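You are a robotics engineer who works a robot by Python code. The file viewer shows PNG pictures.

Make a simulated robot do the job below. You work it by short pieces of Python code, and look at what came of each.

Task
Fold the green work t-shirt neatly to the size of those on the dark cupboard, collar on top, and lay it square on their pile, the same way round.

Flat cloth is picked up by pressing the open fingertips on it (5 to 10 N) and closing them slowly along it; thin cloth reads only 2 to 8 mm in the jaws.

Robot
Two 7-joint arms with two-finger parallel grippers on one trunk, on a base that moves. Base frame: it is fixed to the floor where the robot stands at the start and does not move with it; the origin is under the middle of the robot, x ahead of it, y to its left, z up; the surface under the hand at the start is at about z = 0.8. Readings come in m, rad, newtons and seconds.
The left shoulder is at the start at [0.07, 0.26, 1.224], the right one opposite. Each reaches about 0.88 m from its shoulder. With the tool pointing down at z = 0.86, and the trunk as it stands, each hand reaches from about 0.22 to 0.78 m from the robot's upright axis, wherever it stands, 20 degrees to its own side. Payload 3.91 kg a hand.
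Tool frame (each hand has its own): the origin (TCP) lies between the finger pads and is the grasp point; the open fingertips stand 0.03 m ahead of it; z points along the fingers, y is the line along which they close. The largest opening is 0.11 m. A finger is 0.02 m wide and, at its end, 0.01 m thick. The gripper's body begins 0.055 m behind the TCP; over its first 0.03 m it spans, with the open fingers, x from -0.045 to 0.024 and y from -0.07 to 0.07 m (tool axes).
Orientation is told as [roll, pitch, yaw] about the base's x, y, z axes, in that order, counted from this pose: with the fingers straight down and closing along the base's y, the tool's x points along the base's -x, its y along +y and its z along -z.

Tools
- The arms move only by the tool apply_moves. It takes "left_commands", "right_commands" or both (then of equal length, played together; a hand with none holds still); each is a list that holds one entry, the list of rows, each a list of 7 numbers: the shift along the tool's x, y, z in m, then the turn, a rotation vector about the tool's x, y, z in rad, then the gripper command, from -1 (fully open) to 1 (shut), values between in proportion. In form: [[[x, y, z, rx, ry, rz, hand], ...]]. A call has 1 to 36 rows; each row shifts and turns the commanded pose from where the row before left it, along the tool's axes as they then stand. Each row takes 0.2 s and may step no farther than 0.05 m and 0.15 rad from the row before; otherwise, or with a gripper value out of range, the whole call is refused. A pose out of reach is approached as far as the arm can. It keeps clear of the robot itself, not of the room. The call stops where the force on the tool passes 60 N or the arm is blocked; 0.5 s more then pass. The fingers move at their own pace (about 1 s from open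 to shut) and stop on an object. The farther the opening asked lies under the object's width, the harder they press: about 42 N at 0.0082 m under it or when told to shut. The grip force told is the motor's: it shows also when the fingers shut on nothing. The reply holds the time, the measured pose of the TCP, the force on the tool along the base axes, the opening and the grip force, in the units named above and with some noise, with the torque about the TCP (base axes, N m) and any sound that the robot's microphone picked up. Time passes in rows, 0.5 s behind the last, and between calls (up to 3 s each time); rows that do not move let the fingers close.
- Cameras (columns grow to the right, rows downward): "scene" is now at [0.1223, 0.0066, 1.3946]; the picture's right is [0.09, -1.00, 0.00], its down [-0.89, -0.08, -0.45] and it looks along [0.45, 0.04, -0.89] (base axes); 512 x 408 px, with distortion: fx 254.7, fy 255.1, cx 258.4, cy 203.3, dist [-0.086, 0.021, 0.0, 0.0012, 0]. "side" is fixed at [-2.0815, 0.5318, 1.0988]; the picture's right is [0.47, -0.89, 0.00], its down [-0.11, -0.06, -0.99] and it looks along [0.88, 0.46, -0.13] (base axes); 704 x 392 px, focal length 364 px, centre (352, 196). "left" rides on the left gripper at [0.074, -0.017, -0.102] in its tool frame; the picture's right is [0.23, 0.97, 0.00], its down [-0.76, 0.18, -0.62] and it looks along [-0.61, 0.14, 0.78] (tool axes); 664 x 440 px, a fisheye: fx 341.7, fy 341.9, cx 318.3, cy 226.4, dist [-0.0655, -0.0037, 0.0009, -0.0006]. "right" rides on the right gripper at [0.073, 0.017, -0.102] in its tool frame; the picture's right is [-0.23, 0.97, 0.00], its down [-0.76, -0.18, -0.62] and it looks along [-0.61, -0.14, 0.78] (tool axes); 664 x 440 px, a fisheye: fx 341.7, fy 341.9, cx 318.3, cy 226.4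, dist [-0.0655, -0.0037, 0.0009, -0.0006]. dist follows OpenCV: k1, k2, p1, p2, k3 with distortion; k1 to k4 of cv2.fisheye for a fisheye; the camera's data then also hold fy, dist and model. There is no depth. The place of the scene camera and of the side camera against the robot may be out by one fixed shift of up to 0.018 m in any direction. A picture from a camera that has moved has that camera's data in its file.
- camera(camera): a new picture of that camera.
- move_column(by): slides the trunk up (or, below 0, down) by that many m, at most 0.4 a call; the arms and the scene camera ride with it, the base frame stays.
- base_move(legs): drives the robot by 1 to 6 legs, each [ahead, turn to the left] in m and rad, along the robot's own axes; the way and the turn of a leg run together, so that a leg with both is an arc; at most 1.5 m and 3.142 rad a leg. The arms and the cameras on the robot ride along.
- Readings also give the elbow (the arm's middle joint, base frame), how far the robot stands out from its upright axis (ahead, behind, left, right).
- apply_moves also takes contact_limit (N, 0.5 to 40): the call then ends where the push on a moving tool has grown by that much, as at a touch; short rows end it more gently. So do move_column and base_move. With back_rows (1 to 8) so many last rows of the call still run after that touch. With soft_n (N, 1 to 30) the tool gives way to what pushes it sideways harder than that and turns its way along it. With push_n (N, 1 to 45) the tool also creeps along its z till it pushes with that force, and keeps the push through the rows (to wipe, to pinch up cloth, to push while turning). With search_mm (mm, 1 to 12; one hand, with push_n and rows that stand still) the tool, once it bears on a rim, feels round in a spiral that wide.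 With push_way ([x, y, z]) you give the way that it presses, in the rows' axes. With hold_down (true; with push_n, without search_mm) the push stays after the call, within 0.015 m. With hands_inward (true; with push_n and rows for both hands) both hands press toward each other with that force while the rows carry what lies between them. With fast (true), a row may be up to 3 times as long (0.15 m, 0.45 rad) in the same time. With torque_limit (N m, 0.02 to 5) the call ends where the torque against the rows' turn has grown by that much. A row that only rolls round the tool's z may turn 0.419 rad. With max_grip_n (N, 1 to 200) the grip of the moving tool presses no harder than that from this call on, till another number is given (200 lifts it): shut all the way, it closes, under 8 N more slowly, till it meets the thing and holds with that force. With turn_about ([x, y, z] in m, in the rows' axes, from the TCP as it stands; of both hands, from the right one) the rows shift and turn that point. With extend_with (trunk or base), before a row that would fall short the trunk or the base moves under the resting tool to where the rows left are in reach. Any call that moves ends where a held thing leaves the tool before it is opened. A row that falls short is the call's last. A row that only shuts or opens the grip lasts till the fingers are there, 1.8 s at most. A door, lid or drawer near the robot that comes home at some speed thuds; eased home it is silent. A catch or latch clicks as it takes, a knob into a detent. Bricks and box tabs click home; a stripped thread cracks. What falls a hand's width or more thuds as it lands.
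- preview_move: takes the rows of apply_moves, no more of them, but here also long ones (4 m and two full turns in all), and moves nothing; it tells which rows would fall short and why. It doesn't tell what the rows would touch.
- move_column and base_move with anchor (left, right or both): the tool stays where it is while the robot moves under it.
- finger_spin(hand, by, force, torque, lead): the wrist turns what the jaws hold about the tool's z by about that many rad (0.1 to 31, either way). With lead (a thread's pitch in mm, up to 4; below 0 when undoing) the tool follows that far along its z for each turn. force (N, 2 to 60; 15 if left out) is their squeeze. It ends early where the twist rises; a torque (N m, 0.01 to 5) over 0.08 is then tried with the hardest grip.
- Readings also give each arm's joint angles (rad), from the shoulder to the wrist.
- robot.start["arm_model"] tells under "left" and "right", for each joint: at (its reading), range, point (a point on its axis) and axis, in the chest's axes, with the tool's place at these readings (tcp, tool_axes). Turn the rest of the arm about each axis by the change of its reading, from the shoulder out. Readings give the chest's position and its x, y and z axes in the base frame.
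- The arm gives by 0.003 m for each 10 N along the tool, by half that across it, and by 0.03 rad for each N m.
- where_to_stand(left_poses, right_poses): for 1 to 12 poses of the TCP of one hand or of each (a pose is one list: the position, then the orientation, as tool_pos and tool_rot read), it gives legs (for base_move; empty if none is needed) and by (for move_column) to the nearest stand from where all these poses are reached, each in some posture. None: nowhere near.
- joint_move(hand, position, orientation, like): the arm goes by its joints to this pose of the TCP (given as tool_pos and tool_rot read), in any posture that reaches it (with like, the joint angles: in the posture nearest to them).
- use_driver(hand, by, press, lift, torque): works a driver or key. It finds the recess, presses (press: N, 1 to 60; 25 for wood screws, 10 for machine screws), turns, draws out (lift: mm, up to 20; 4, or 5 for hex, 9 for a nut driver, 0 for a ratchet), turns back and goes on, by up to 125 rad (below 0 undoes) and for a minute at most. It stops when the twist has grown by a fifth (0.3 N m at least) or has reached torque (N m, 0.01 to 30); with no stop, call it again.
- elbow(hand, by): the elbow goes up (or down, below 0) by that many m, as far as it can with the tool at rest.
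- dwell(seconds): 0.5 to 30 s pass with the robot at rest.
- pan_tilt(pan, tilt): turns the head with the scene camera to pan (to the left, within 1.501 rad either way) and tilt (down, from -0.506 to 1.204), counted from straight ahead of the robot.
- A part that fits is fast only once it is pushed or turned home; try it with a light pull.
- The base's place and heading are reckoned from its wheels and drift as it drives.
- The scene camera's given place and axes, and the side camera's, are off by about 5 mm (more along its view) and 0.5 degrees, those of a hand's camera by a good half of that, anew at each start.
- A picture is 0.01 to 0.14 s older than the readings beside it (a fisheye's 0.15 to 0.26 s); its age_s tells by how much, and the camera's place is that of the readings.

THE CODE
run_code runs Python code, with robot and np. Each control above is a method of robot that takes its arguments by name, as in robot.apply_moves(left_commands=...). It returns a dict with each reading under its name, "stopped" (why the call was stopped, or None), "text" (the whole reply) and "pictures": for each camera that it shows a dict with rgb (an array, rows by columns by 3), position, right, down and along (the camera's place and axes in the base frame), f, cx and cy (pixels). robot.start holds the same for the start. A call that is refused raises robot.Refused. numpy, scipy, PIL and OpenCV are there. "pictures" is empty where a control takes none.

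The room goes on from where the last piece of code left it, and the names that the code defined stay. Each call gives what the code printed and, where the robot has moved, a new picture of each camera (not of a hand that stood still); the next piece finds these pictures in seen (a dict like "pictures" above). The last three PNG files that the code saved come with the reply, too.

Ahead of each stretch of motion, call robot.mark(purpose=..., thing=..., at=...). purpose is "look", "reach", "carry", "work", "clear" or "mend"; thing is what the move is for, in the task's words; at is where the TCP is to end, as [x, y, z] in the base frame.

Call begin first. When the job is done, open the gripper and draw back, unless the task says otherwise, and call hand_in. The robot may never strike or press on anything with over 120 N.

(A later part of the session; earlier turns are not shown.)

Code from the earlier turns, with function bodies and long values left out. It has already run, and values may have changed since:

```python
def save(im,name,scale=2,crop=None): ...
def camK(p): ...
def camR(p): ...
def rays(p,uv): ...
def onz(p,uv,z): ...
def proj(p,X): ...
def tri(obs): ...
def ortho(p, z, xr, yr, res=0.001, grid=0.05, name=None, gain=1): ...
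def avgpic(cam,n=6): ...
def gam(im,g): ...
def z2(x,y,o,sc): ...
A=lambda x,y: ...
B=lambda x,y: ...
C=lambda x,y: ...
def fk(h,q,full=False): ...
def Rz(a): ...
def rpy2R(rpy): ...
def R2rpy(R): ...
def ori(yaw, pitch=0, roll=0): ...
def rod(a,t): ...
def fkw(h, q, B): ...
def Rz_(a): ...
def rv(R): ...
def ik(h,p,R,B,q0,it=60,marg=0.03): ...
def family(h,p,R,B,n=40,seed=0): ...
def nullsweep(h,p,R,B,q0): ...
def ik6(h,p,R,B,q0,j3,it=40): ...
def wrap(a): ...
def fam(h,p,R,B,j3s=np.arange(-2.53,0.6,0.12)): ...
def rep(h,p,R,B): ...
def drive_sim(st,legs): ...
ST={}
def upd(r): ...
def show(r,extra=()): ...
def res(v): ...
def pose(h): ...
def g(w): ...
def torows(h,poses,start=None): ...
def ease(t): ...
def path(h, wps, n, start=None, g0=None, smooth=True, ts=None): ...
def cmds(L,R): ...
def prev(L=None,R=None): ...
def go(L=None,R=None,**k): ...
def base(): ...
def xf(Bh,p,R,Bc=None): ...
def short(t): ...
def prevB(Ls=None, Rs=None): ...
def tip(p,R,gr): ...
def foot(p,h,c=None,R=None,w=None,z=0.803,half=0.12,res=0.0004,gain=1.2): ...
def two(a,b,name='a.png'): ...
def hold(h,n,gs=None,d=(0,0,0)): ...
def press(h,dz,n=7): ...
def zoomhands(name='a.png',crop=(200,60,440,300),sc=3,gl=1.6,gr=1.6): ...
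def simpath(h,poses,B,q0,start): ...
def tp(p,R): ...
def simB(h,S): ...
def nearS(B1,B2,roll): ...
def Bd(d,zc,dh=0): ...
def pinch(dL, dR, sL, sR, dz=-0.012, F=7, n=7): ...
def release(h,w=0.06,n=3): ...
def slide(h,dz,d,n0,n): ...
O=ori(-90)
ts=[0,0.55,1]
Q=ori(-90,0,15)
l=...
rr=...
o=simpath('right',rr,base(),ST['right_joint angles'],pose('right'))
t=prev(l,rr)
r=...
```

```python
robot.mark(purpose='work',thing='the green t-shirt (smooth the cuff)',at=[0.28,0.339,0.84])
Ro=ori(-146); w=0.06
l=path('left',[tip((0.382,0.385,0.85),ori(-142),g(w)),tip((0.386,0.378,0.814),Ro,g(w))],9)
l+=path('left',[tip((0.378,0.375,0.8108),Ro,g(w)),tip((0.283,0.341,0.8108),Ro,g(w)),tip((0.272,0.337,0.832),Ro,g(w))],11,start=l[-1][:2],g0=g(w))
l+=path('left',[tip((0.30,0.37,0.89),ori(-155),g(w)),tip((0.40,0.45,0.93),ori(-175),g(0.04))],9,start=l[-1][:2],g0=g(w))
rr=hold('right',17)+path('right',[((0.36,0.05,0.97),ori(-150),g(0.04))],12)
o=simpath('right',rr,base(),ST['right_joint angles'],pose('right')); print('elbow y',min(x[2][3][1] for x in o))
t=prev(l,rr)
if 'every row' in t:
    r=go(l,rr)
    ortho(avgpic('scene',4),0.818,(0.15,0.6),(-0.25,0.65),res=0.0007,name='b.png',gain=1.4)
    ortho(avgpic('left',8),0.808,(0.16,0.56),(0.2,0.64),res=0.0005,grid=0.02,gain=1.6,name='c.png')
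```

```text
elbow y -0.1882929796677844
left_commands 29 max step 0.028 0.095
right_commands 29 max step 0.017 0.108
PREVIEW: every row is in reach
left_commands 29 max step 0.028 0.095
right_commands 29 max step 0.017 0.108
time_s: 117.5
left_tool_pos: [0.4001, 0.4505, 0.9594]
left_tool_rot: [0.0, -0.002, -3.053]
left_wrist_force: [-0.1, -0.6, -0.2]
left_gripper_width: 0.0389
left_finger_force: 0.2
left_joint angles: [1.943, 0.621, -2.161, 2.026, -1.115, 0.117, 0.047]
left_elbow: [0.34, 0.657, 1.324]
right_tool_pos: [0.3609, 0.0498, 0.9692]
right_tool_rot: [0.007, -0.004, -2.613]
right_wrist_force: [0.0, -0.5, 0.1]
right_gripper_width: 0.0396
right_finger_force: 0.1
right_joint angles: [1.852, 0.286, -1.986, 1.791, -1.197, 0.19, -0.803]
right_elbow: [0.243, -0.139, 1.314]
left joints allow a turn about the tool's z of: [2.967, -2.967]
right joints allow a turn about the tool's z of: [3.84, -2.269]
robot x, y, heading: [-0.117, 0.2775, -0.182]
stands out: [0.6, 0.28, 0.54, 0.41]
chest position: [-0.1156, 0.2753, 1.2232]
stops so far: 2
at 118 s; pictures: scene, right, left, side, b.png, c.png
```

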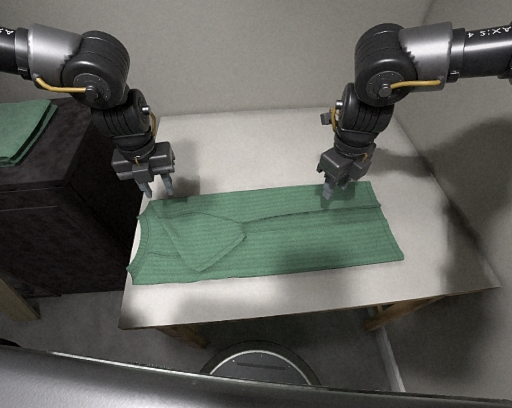

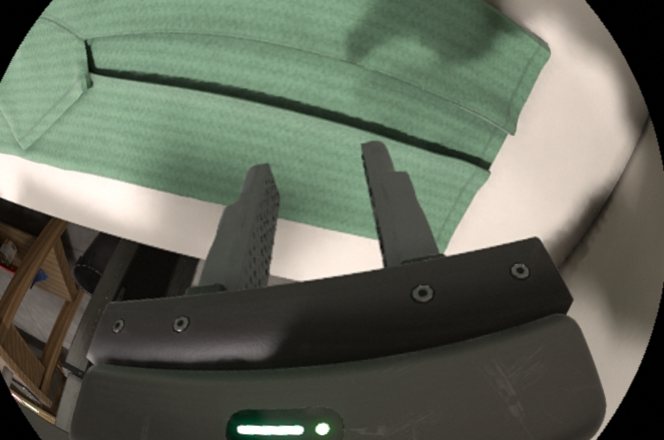

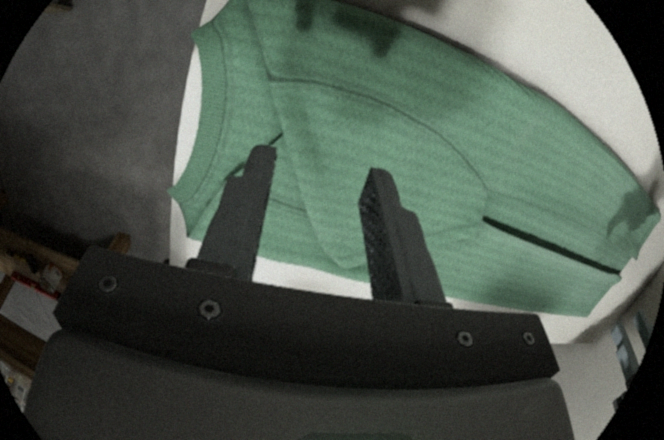

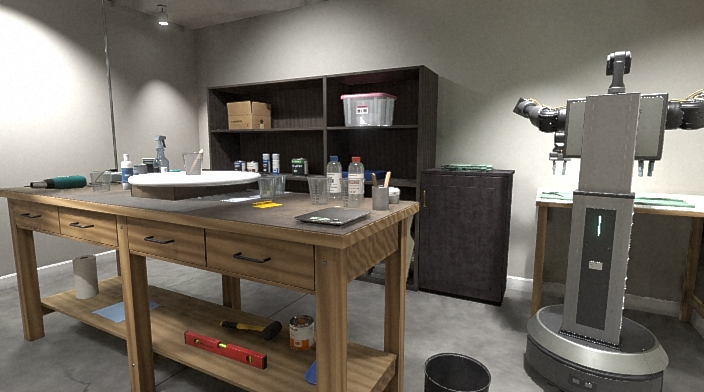

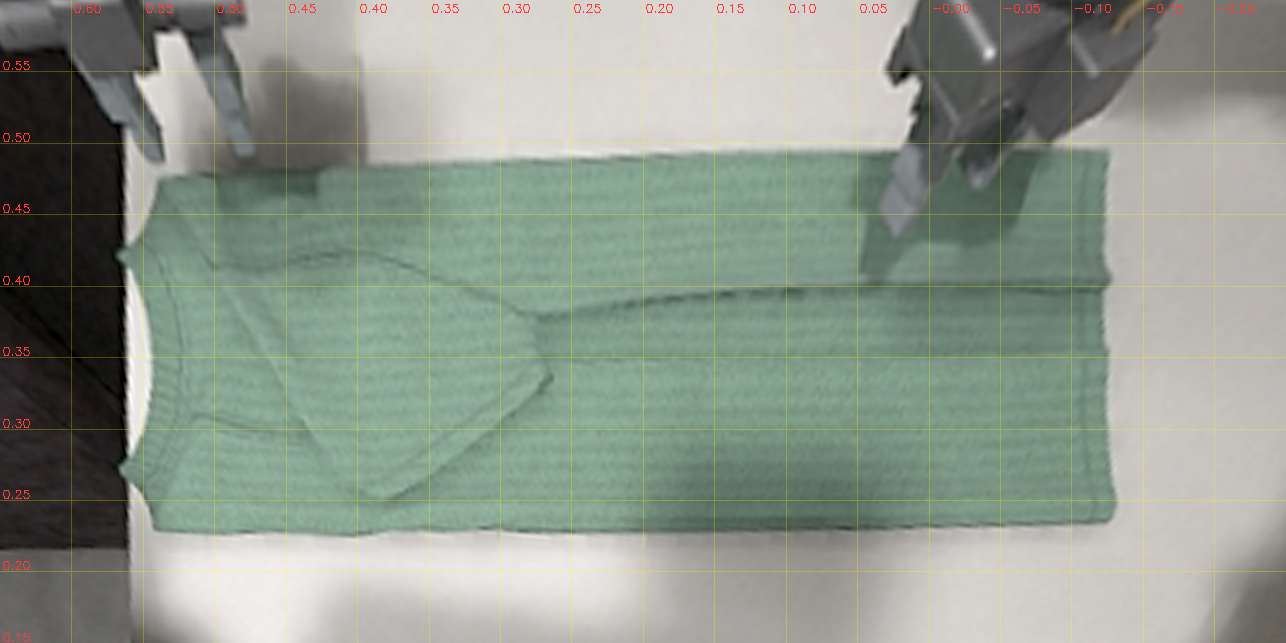

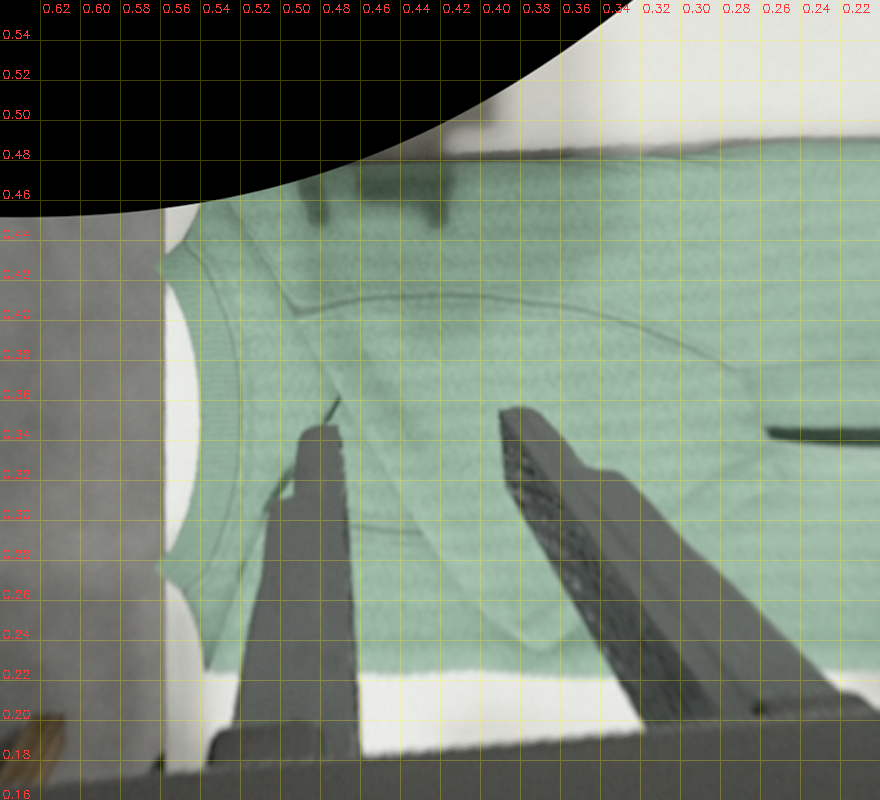

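```python
b=base(); Y=ori(180)
def Bh(hd,zc=None,dx=0,dy=0): return (b[0]+dx,b[1]+dy,np.radians(hd),b[3] if zc is None else zc)
def halfS(h1,h2,ym,zc,rollR=15,rollL=0):
    B1=Bh(h1,zc); B2=Bh(h2,zc); Hm=0.283-(0.35-ym)*0.95
    def S(x,ro):
        Q=ori(180,0,-ro)   # fingers lean toward +y
        return [(B1,(x,0.50,0.88),Y),(B1,(x,0.505,0.832),Y),(B1,(x,0.46,1.11),Y),(B1,(x,0.35,1.11),Y),(B1,tp((x,ym,0.8+Hm),Q),Q),(Bh((h1+h2)/2,zc),tp((x,ym,0.8+Hm),Q),Q),(B2,tp((x,ym,0.8+Hm),Q),Q),(B2,tp((x+0.005,0.105,0.835),Q),Q),(B2,(x,0.10,0.88),Y),(B2,(x-0.01,0.02,0.845),Y),(B2,(x,0.06,0.838),Y)]
    return S(0.458,rollL),S(0.238,rollR)
for h1,h2,ym,zc in[(15,-22,0.28,1.223),(18,-22,0.30,1.223),(12,-22,0.28,1.223),(15,-25,0.26,1.223),(15,-18,0.30,1.223),(20,-20,0.32,1.223)]:
    Ls,Rs=halfS(h1,h2,ym,zc)
    o,el=simB('right',Rs); print(h1,h2,ym,zc,'elbow y',np.round(el[:,1].min(),3),prevB(Ls,Rs)[:500])
```

```text
15 -22 0.28 1.223 elbow y -0.146 left hand would fall short: row 4, 5 (row 4: the arm would meet the robot's body; short by 0.006 m and 0.0 rad; another posture of the arm reaches the last pose)
18 -22 0.3 1.223 elbow y -0.147 left hand would fall short: row 3, 4, 5, 6 (row 3: the arm would meet the other arm; short by 0.059 m and 0.0 rad; another posture of the arm reaches the last pose)
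12 -22 0.28 1.223 elbow y -0.195 left hand would fall short: row 5 (row 5: the arm would meet the robot's body; short by 0.037 m and 0.0 rad; another posture of the arm reaches the last pose) // right hand would fall short: row 2 (row 2: joint 2, 5 at its end; short by 0.012 m and 0.0 rad; another posture of the arm reaches the last pose)
15 -25 0.26 1.223 elbow y -0.09 left hand would fall short: row 4, 5, 6 (row 4: the arm would meet the robot's body; short by 0.006 m and 0.0 rad; another posture of the arm reaches the last pose) // right hand would fall short: row 5 (row 5: joint 4 at its end; short by 0.017 m and 0.035 rad; another posture of the arm reaches the last pose)
15 -18 0.3 1.223 elbow y -0.199 left hand would fall short: row 4, 5, 10 (row 4: the arm would meet the robot's body; short by 0.006 m and 0.0 rad; another posture of the arm reaches the last pose)
20 -20 0.32 1.223 elbow y -0.196 left hand would fall short: row 4, 5, 6, 10 (row 4: the arm would meet the other arm; short by 0.098 m and 0.0 rad; another posture of the arm reaches the last pose) // right hand would fall short: row 3, 4 (row 3: the arm would meet the other arm; short by 0.065 m and 0.0 rad; another posture of the arm reaches the last pose)
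at 118 s; pictures: scene, side
```

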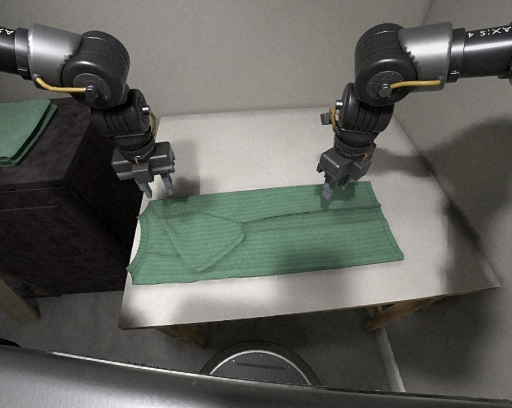

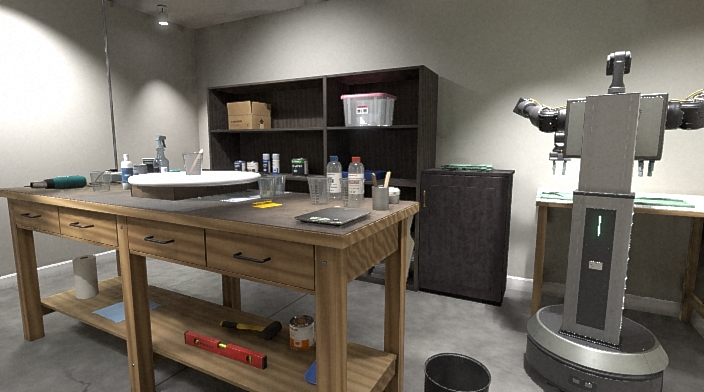

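```python
def halfS(h1,h2,ya,zc,rollR=35,rollL=0,dx=0):
    B1=Bh(h1,zc); B2=Bh(h2,zc); ye=ya-0.245
    def S(x,ro):
        Q=ori(180,0,-ro); Q1=ori(180,0,-min(ro,20)); Q2=ori(180,0,-min(ro,15))
        return [(B1,(x,0.50,0.88),Y),(B1,(x,0.505,0.832),Y),(B1,tp((x,ya+0.11,1.083),Q1),Q1),(B1,tp((x,ya,1.083),Q),Q),(Bh((h1+h2)/2,zc),tp((x,ya,1.083),Q),Q),(B2,tp((x,ya,1.083),Q),Q),(B2,tp((x,(ya+ye)/2,0.96),Q1),Q1),(B2,tp((x+0.005,ye,0.835),Q2),Q2),(B2,(x,ye,0.88),Y),(B2,(x-0.01,ye-0.085,0.845),Y),(B2,(x,ye-0.045,0.838),Y)]
    return S(0.458,rollL),S(0.238,rollR)
for h1,h2,ya,zc,rr_ in[(15,-15,0.38,1.223,35),(15,-15,0.40,1.223,40),(14,-12,0.40,1.223,35),(14,-10,0.42,1.223,35),(15,-18,0.38,1.223,40),(15,-15,0.39,1.26,35),(15,-15,0.39,1.19,35)]:
    Ls,Rs=halfS(h1,h2,ya,zc,rr_)
    o,el=simB('right',Rs); print(h1,h2,ya,zc,rr_,'elbow y',np.round(el[:,1].min(),3),prevB(Ls,Rs)[:500])
```

```text
15 -15 0.38 1.223 35 elbow y -0.173 left hand would fall short: row 10 (row 10: joint 2 at its end; short by 0.018 m and 0.0 rad; the last pose is in reach with the trunk moved by -0.05 m)
15 -15 0.4 1.223 40 elbow y -0.153 every row is in reach
14 -12 0.4 1.223 35 elbow y -0.158 left hand would fall short: row 10 (row 10: joint 2 at its end; short by 0.022 m and 0.0 rad; the last pose is in reach with the trunk moved by -0.15 m)
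14 -10 0.42 1.223 35 elbow y -0.136 left hand would fall short: row 10 (row 10: joint 2 at its end; short by 0.018 m and 0.0 rad; another posture of the arm reaches the last pose)
15 -18 0.38 1.223 40 elbow y -0.171 every row is in reach
15 -15 0.39 1.26 35 elbow y -0.16 left hand would fall short: row 10 (row 10: joint 2 at its end; short by 0.016 m and 0.0 rad; another posture of the arm reaches the last pose)
15 -15 0.39 1.19 35 elbow y -0.165 every row is in reach
at 118 s; pictures: scene, side
```

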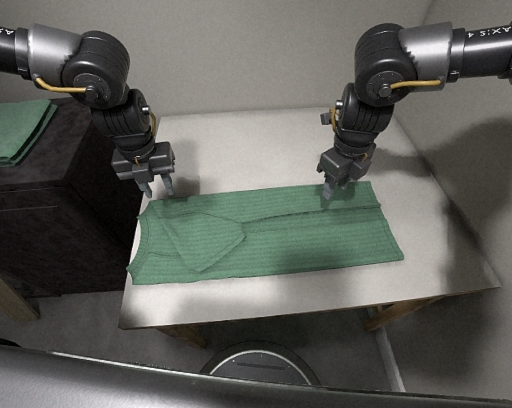

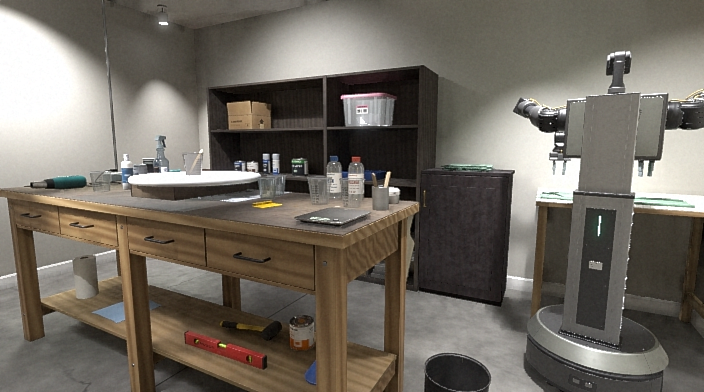

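```python
robot.mark(purpose='reach',thing='the green t-shirt (shoulder corners)',at=[0.458,0.502,0.835])
r=upd(robot.base_move(legs=[[0,np.radians(15.5)-ST['robot x, y, heading'][2]]],anchor='left')); print(r['stopped'],ST['robot x, y, heading'],ST['left_tool_pos'],ST['right_tool_pos'])
W=0.04
l=path('left',[((0.458,0.49,0.93),Y,g(W)),((0.458,0.501,0.86),Y,g(W))],14)
rr=path('right',[((0.27,0.42,0.94),ori(-165),g(W)),((0.238,0.505,0.86),Y,g(W))],14)
t=prev(l+[((0.458,0.501,0.833),Y,0)],rr+[((0.238,0.505,0.833),Y,0)])
if 'every row' in t and not r['stopped']:
    r=go(l,rr)
    two(foot(avgpic('left',6),'left',z=0.806,half=0.08,res=0.00027,gain=1.5),foot(avgpic('right',4),'right',z=0.806,half=0.08,res=0.00027),'b.png')
```

```text
None [-0.1175, 0.2732, 0.268] [0.3997, 0.4515, 0.9592] [0.4113, 0.2814, 0.969]
left_commands 15 max step 0.027 0.015
right_commands 15 max step 0.027 0.1
PREVIEW: every row is in reach
left_commands 14 max step 0.013 0.015
right_commands 14 max step 0.027 0.1
time_s: 125.5
left_tool_pos: [0.4579, 0.5006, 0.8598]
left_tool_rot: [-0.005, 0.004, -3.14]
left_wrist_force: [0.1, -0.7, 0.2]
left_gripper_width: 0.0389
left_finger_force: 0.0
left_joint angles: [1.639, -0.068, -2.243, 1.052, -0.993, 0.372, -0.627]
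left_elbow: [0.259, 0.596, 1.229]
right_tool_pos: [0.2383, 0.5053, 0.8595]
right_tool_rot: [0.0, 0.002, 3.142]
right_wrist_force: [0.3, -0.5, 0.2]
right_gripper_width: 0.0396
right_finger_force: 0.1
right_joint angles: [1.571, -0.387, -1.955, 1.396, -1.194, 0.063, 0.492]
right_elbow: [0.303, 0.296, 1.21]
left joints allow a turn about the tool's z of: [2.618, -2.443]
right joints allow a turn about the tool's z of: [2.618, -3.491]
robot x, y, heading: [-0.1175, 0.2732, 0.268]
stands out: [0.71, 0.28, 0.32, 0.34]
chest position: [-0.1158, 0.2749, 1.2221]
stops so far: 2
at 125 s; pictures: scene, right, left, side, b.png
```

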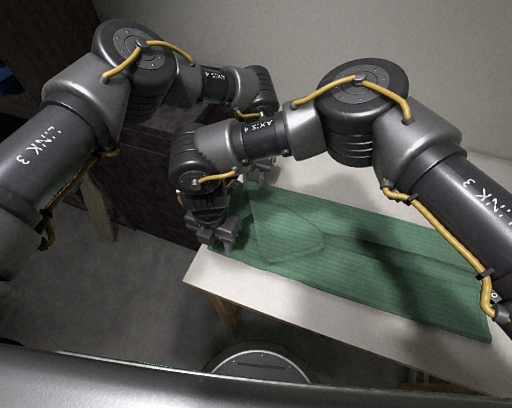

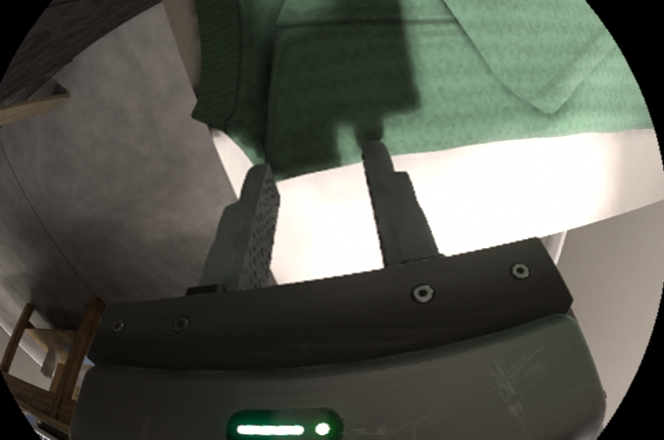

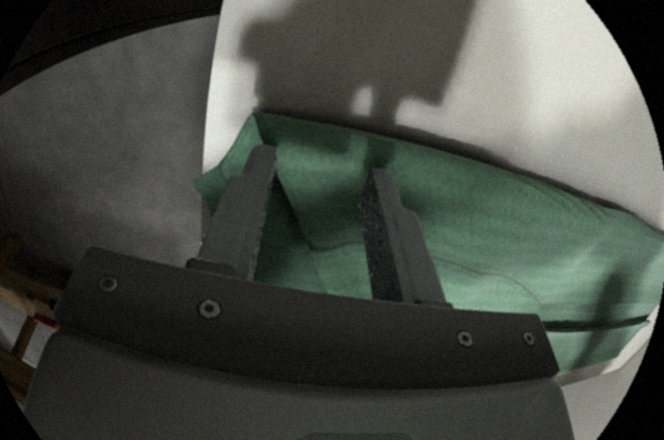

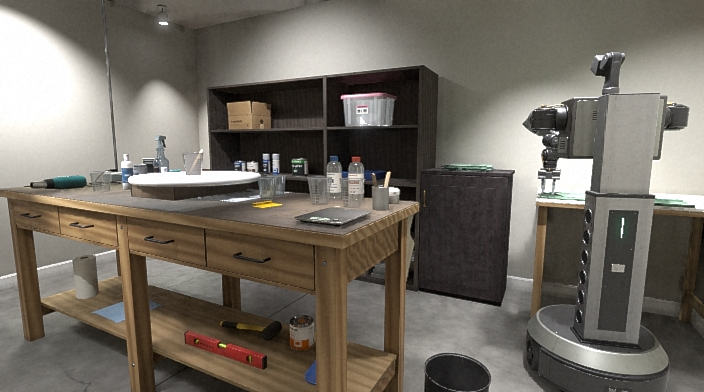

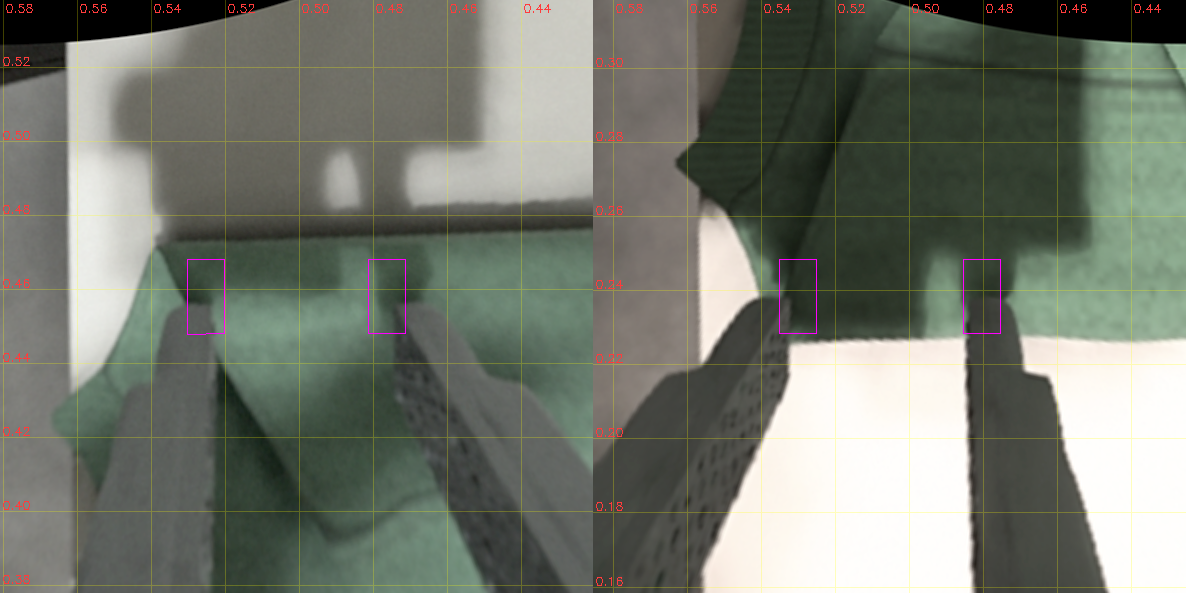

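```python
r=pinch((0.0,0.0),(0.001,-0.002),(0,-0.016),(0,-0.016),dz=-0.02,n=6)
zoomhands()
```

```text
left_commands 7 max step 0.01 0.0
right_commands 7 max step 0.01 0.0
[('left', [0.458, 0.5005, 0.8343], [0.0, 0.5, 6.9]), ('right', [0.2389, 0.5033, 0.8353], [1.4, -0.3, 6.7])] None
left_commands 8 max step 0.003 0.0
right_commands 8 max step 0.003 0.0
time_s: 128.8
left_tool_pos: [0.458, 0.4861, 0.8344]
left_tool_rot: [0.002, 0.003, -3.138]
left_wrist_force: [-0.4, 1.6, 7.5]
left_gripper_width: 0.0022
left_finger_force: 42.3
left_joint angles: [1.58, -0.112, -2.257, 0.981, -0.976, 0.368, -0.63]
left_elbow: [0.26, 0.58, 1.206]
right_tool_pos: [0.2383, 0.4878, 0.835]
right_tool_rot: [-0.002, 0.004, -3.14]
right_wrist_force: [0.2, 2.3, 6.0]
right_gripper_width: 0.0078
right_finger_force: 8.6
right_joint angles: [1.522, -0.347, -1.986, 1.44, -1.169, 0.003, 0.492]
right_elbow: [0.312, 0.284, 1.193]
left joints allow a turn about the tool's z of: [2.618, -2.094]
right joints allow a turn about the tool's z of: [2.618, -3.491]
robot x, y, heading: [-0.1175, 0.2732, 0.268]
stands out: [0.71, 0.28, 0.32, 0.33]
chest position: [-0.1169, 0.2754, 1.2221]
stops so far: 2
at 129 s; pictures: scene, right, left, side, a.png
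```

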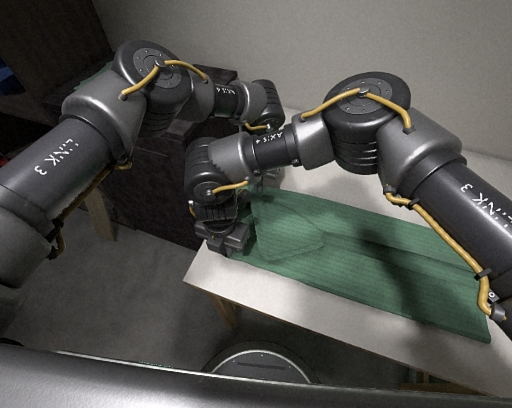

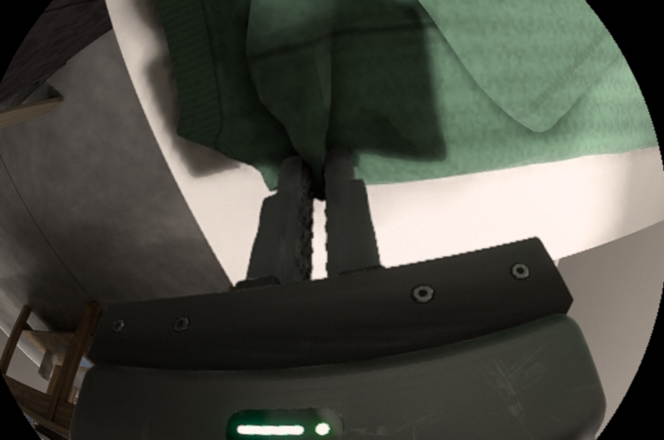

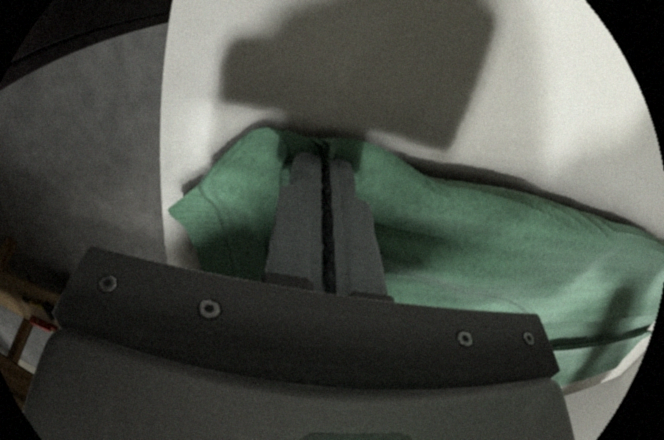

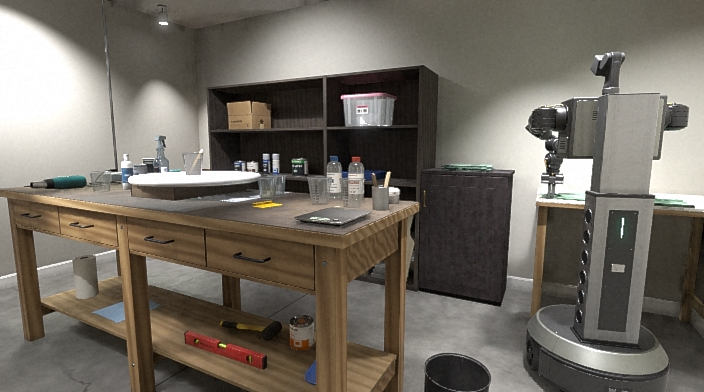

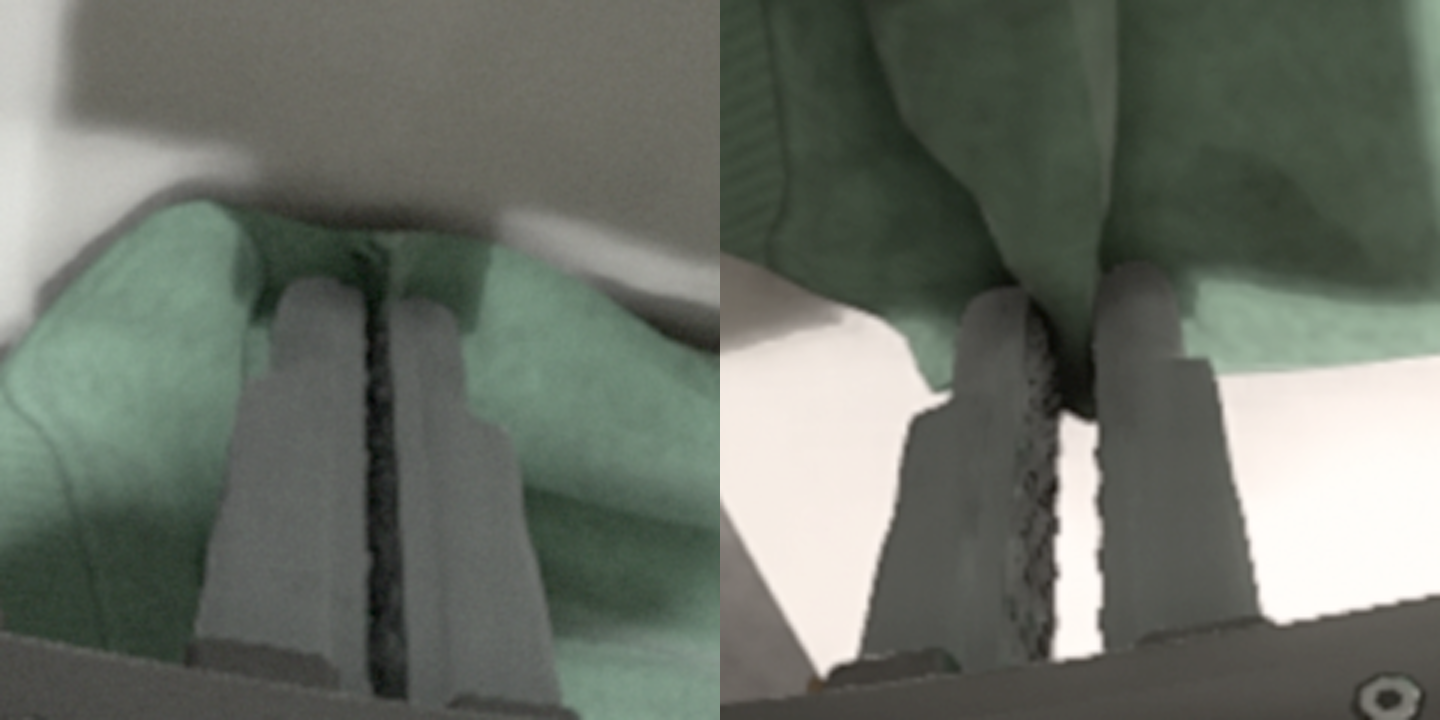

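```python
robot.mark(purpose='work',thing='the green t-shirt (fold the collar end to the hem)',at=[0.46,0.15,0.865])
xl,xr=0.458,0.2385
l=path('left',[tip((xl,0.488,0.885),Y,1)],6); Q=ori(180,0,-6)
rr=path('right',[tip((xr,0.489,0.885),Q,1)],6)
t=prev(l,rr)
if 'every row' in t:
    r=go(l,rr); zoomhands(crop=(150,40,490,320),sc=2.2)
```

```text
left_commands 6 max step 0.016 0.001
right_commands 6 max step 0.016 0.021
PREVIEW: every row is in reach
left_commands 6 max step 0.016 0.001
right_commands 6 max step 0.016 0.021
time_s: 130.5
left_tool_pos: [0.458, 0.4867, 0.9119]
left_tool_rot: [-0.005, -0.002, 3.136]
left_wrist_force: [-0.3, -0.6, 0.0]
left_gripper_width: 0.0022
left_finger_force: 42.2
left_joint angles: [1.7, -0.065, -2.131, 1.079, -1.121, 0.374, -0.654]
left_elbow: [0.258, 0.595, 1.258]
right_tool_pos: [0.2399, 0.4853, 0.913]
right_tool_rot: [-0.1, -0.004, -3.14]
right_wrist_force: [0.7, -0.3, -0.3]
right_gripper_width: 0.0033
right_finger_force: 42.1
right_joint angles: [1.642, -0.246, -1.838, 1.642, -1.199, -0.003, 0.583]
right_elbow: [0.335, 0.254, 1.243]
left joints allow a turn about the tool's z of: [2.618, -3.84]
right joints allow a turn about the tool's z of: [2.443, -3.316]
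robot x, y, heading: [-0.1175, 0.2732, 0.268]
stands out: [0.71, 0.28, 0.32, 0.33]
chest position: [-0.1159, 0.2749, 1.226]
stops so far: 2
at 131 s; pictures: scene, right, left, side, a.png
```

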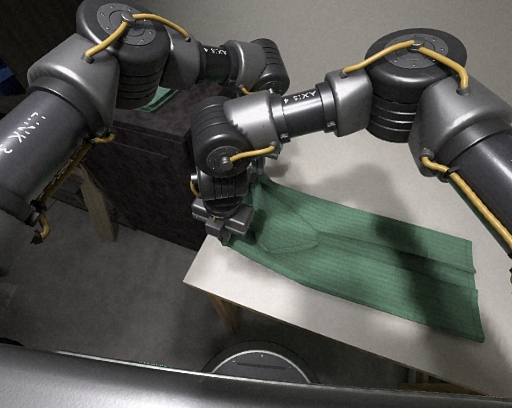

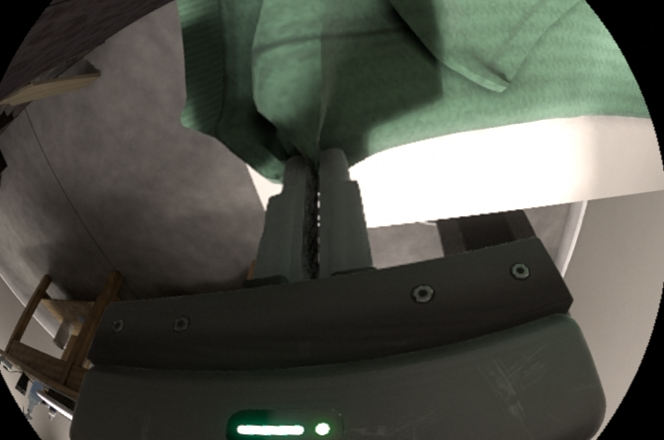

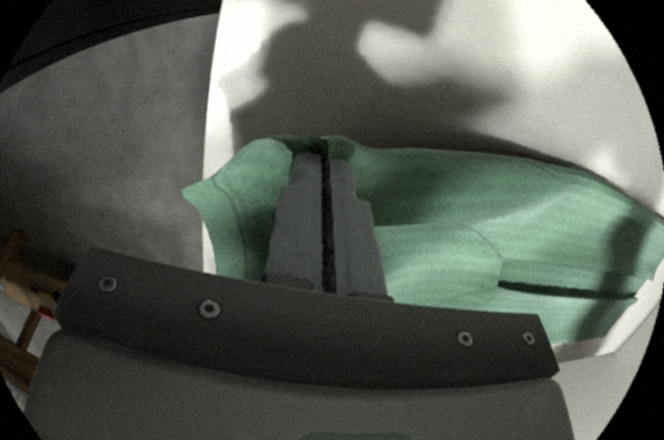

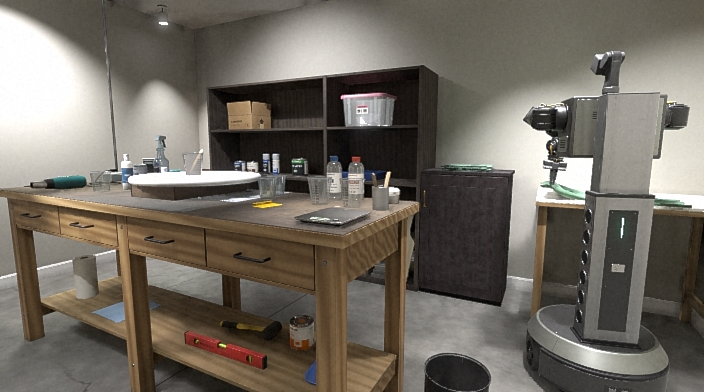

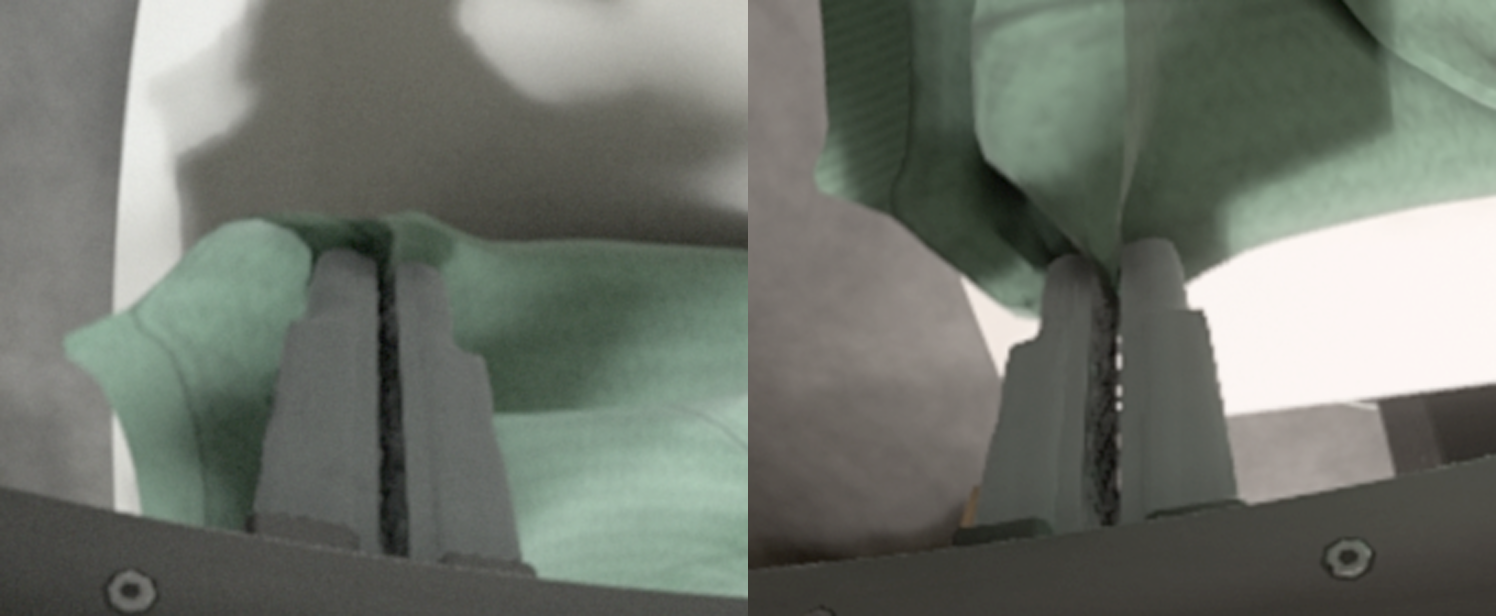

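```python
Q1=ori(180,0,-20); Q=ori(180,0,-40); ts=[0,0.62,0.75,1]
l=path('left',[tip((xl,0.492,1.06),Y,1),tip((xl,0.478,1.083),Y,1),tip((xl,0.39,1.083),Y,1)],18,ts=ts)
rr=path('right',[tip((xr,0.494,1.06),Q1,1),tip((xr,0.48,1.083),ori(180,0,-26),1),tip((xr,0.392,1.083),Q,1)],18,ts=ts)
t=prev(l,rr)
if 'every row' in t:
    r=go(l,rr)
    ortho(avgpic('scene',4),0.818,(0.1,0.6),(-0.15,0.65),res=0.0007,name='b.png',gain=1.4)
    save(gam(avgpic('side',6)['rgb'],1.0),'a.png',8,(515,120,675,230))
```

```text
left_commands 18 max step 0.019 0.001
right_commands 18 max step 0.02 0.058
PREVIEW: every row is in reach
left_commands 18 max step 0.019 0.001
right_commands 18 max step 0.02 0.058
time_s: 138.4
left_tool_pos: [0.4586, 0.3898, 1.1129]
left_tool_rot: [0.003, 0.002, -3.14]
left_wrist_force: [-0.5, 0.0, -0.3]
left_gripper_width: 0.0022
left_finger_force: 41.8
left_joint angles: [2.091, -0.302, -2.168, 0.951, -1.23, 0.834, -0.59]
left_elbow: [0.223, 0.496, 1.384]
right_tool_pos: [0.2377, 0.3722, 1.1041]
right_tool_rot: [-0.702, 0.002, 3.136]
right_wrist_force: [0.6, 0.1, -0.9]
right_gripper_width: 0.0033
right_finger_force: 41.8
right_joint angles: [1.784, 0.391, -1.401, 2.466, -1.091, -0.201, 0.822]
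right_elbow: [0.391, 0.024, 1.305]
left joints allow a turn about the tool's z of: [1.745, -3.665]
right joints allow a turn about the tool's z of: [2.094, -3.84]
robot x, y, heading: [-0.1175, 0.2732, 0.268]
stands out: [0.68, 0.28, 0.33, 0.45]
chest position: [-0.1158, 0.2757, 1.223]
stops so far: 2
at 139 s; pictures: scene, right, left, side, b.png, a.png
```

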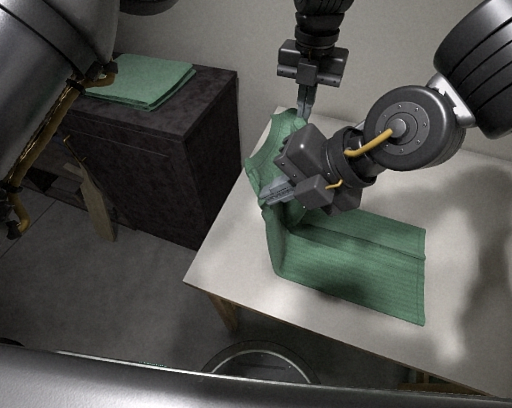

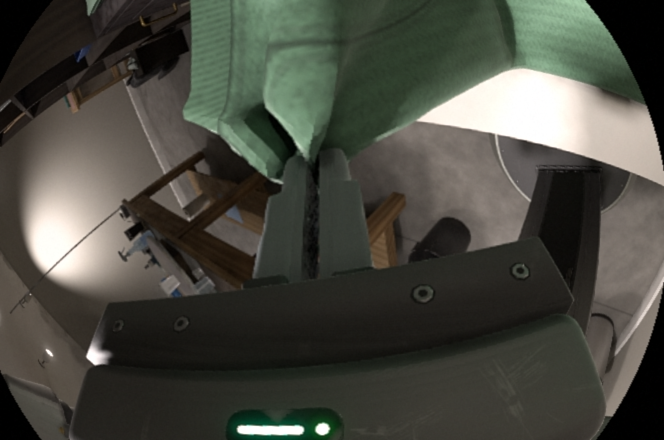

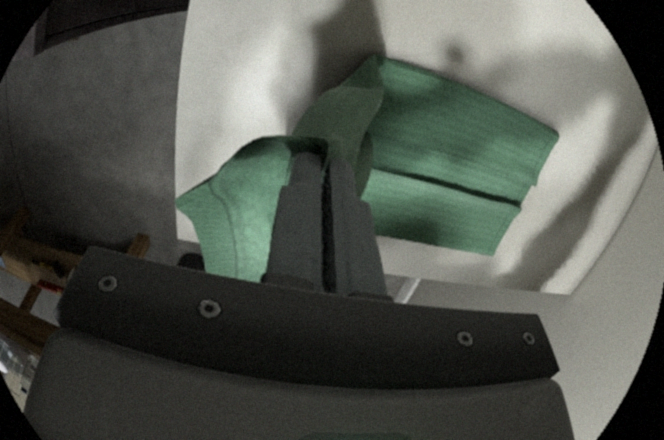

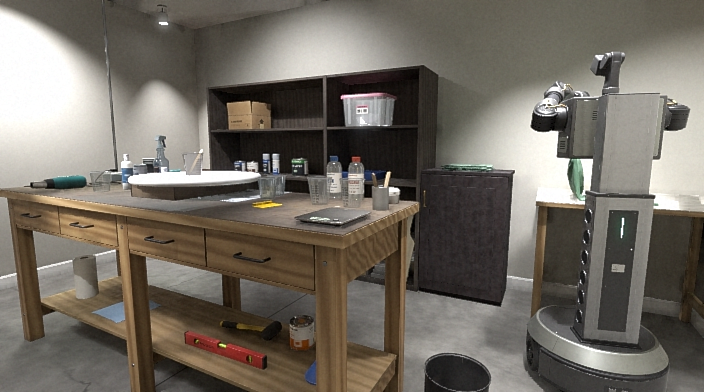

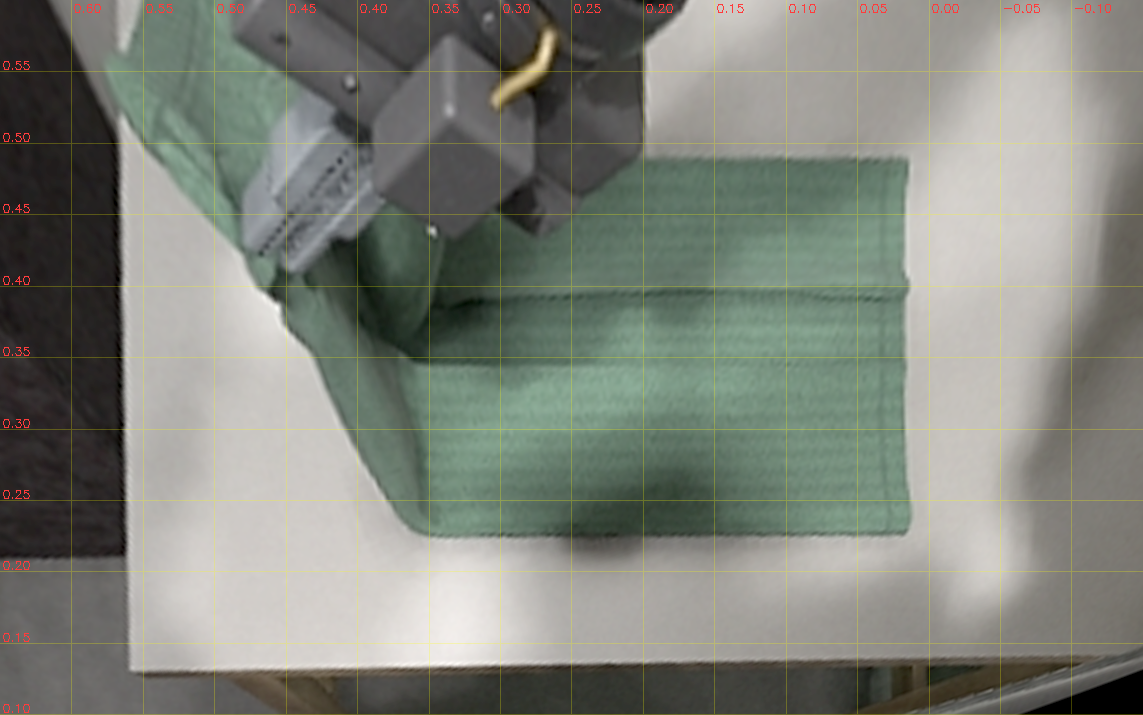

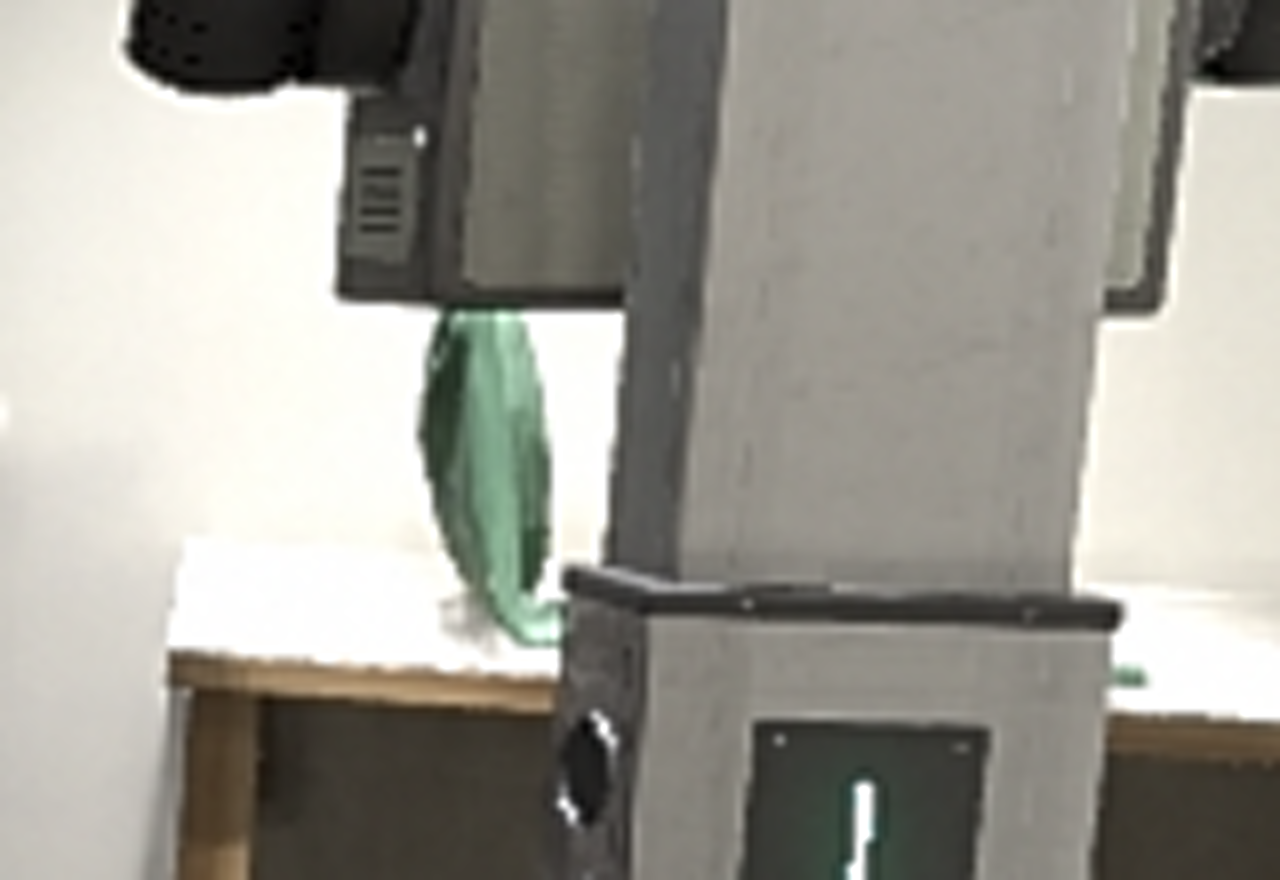

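```python
P9=avgpic('scene',14)
im=ortho(P9,0.972,(0.42,0.9),(0.68,1.3),res=0.0006,gain=1.3,name='a.png')
save(gam(P9['rgb'],1.4),'b.png',6,(40,30,250,150))
b=base()
for h2,ym in[(-20,0.39),(-23,0.39),(-23,0.365),(-26,0.365)]:
    B1=Bh(15.4); B2=Bh(h2); Hm=1.083-(0.39-ym)*0.3
    def S(x,ro):
        Q=ori(180,0,-ro); Q1=ori(180,0,-min(ro,20)); Q2=ori(180,0,-min(ro,15))
        return [(B1,tp((x,ym,Hm),Q),Q),(Bh((15+h2)/2),tp((x,ym,Hm),Q),Q),(B2,tp((x,ym,Hm),Q),Q),(B2,tp((x,0.23,0.97),Q1),Q1),(B2,tp((x+0.005,0.10,0.84),Q2),Q2),(B2,(x,0.10,0.88),Y),(B2,(x-0.01,0.02,0.845),Y),(B2,(x,0.06,0.838),Y)]
    print(h2,ym,prevB(S(xl,0),S(xr,40))[:500])
```

```text
-20 0.39 left hand would fall short: row 7 (row 7: joint 2, 3 at its end; short by 0.007 m and 0.0 rad; another posture of the arm reaches the last pose)
-23 0.39 every row is in reach
-23 0.365 every row is in reach
-26 0.365 every row is in reach
at 139 s; pictures: scene, side, a.png, b.png
```

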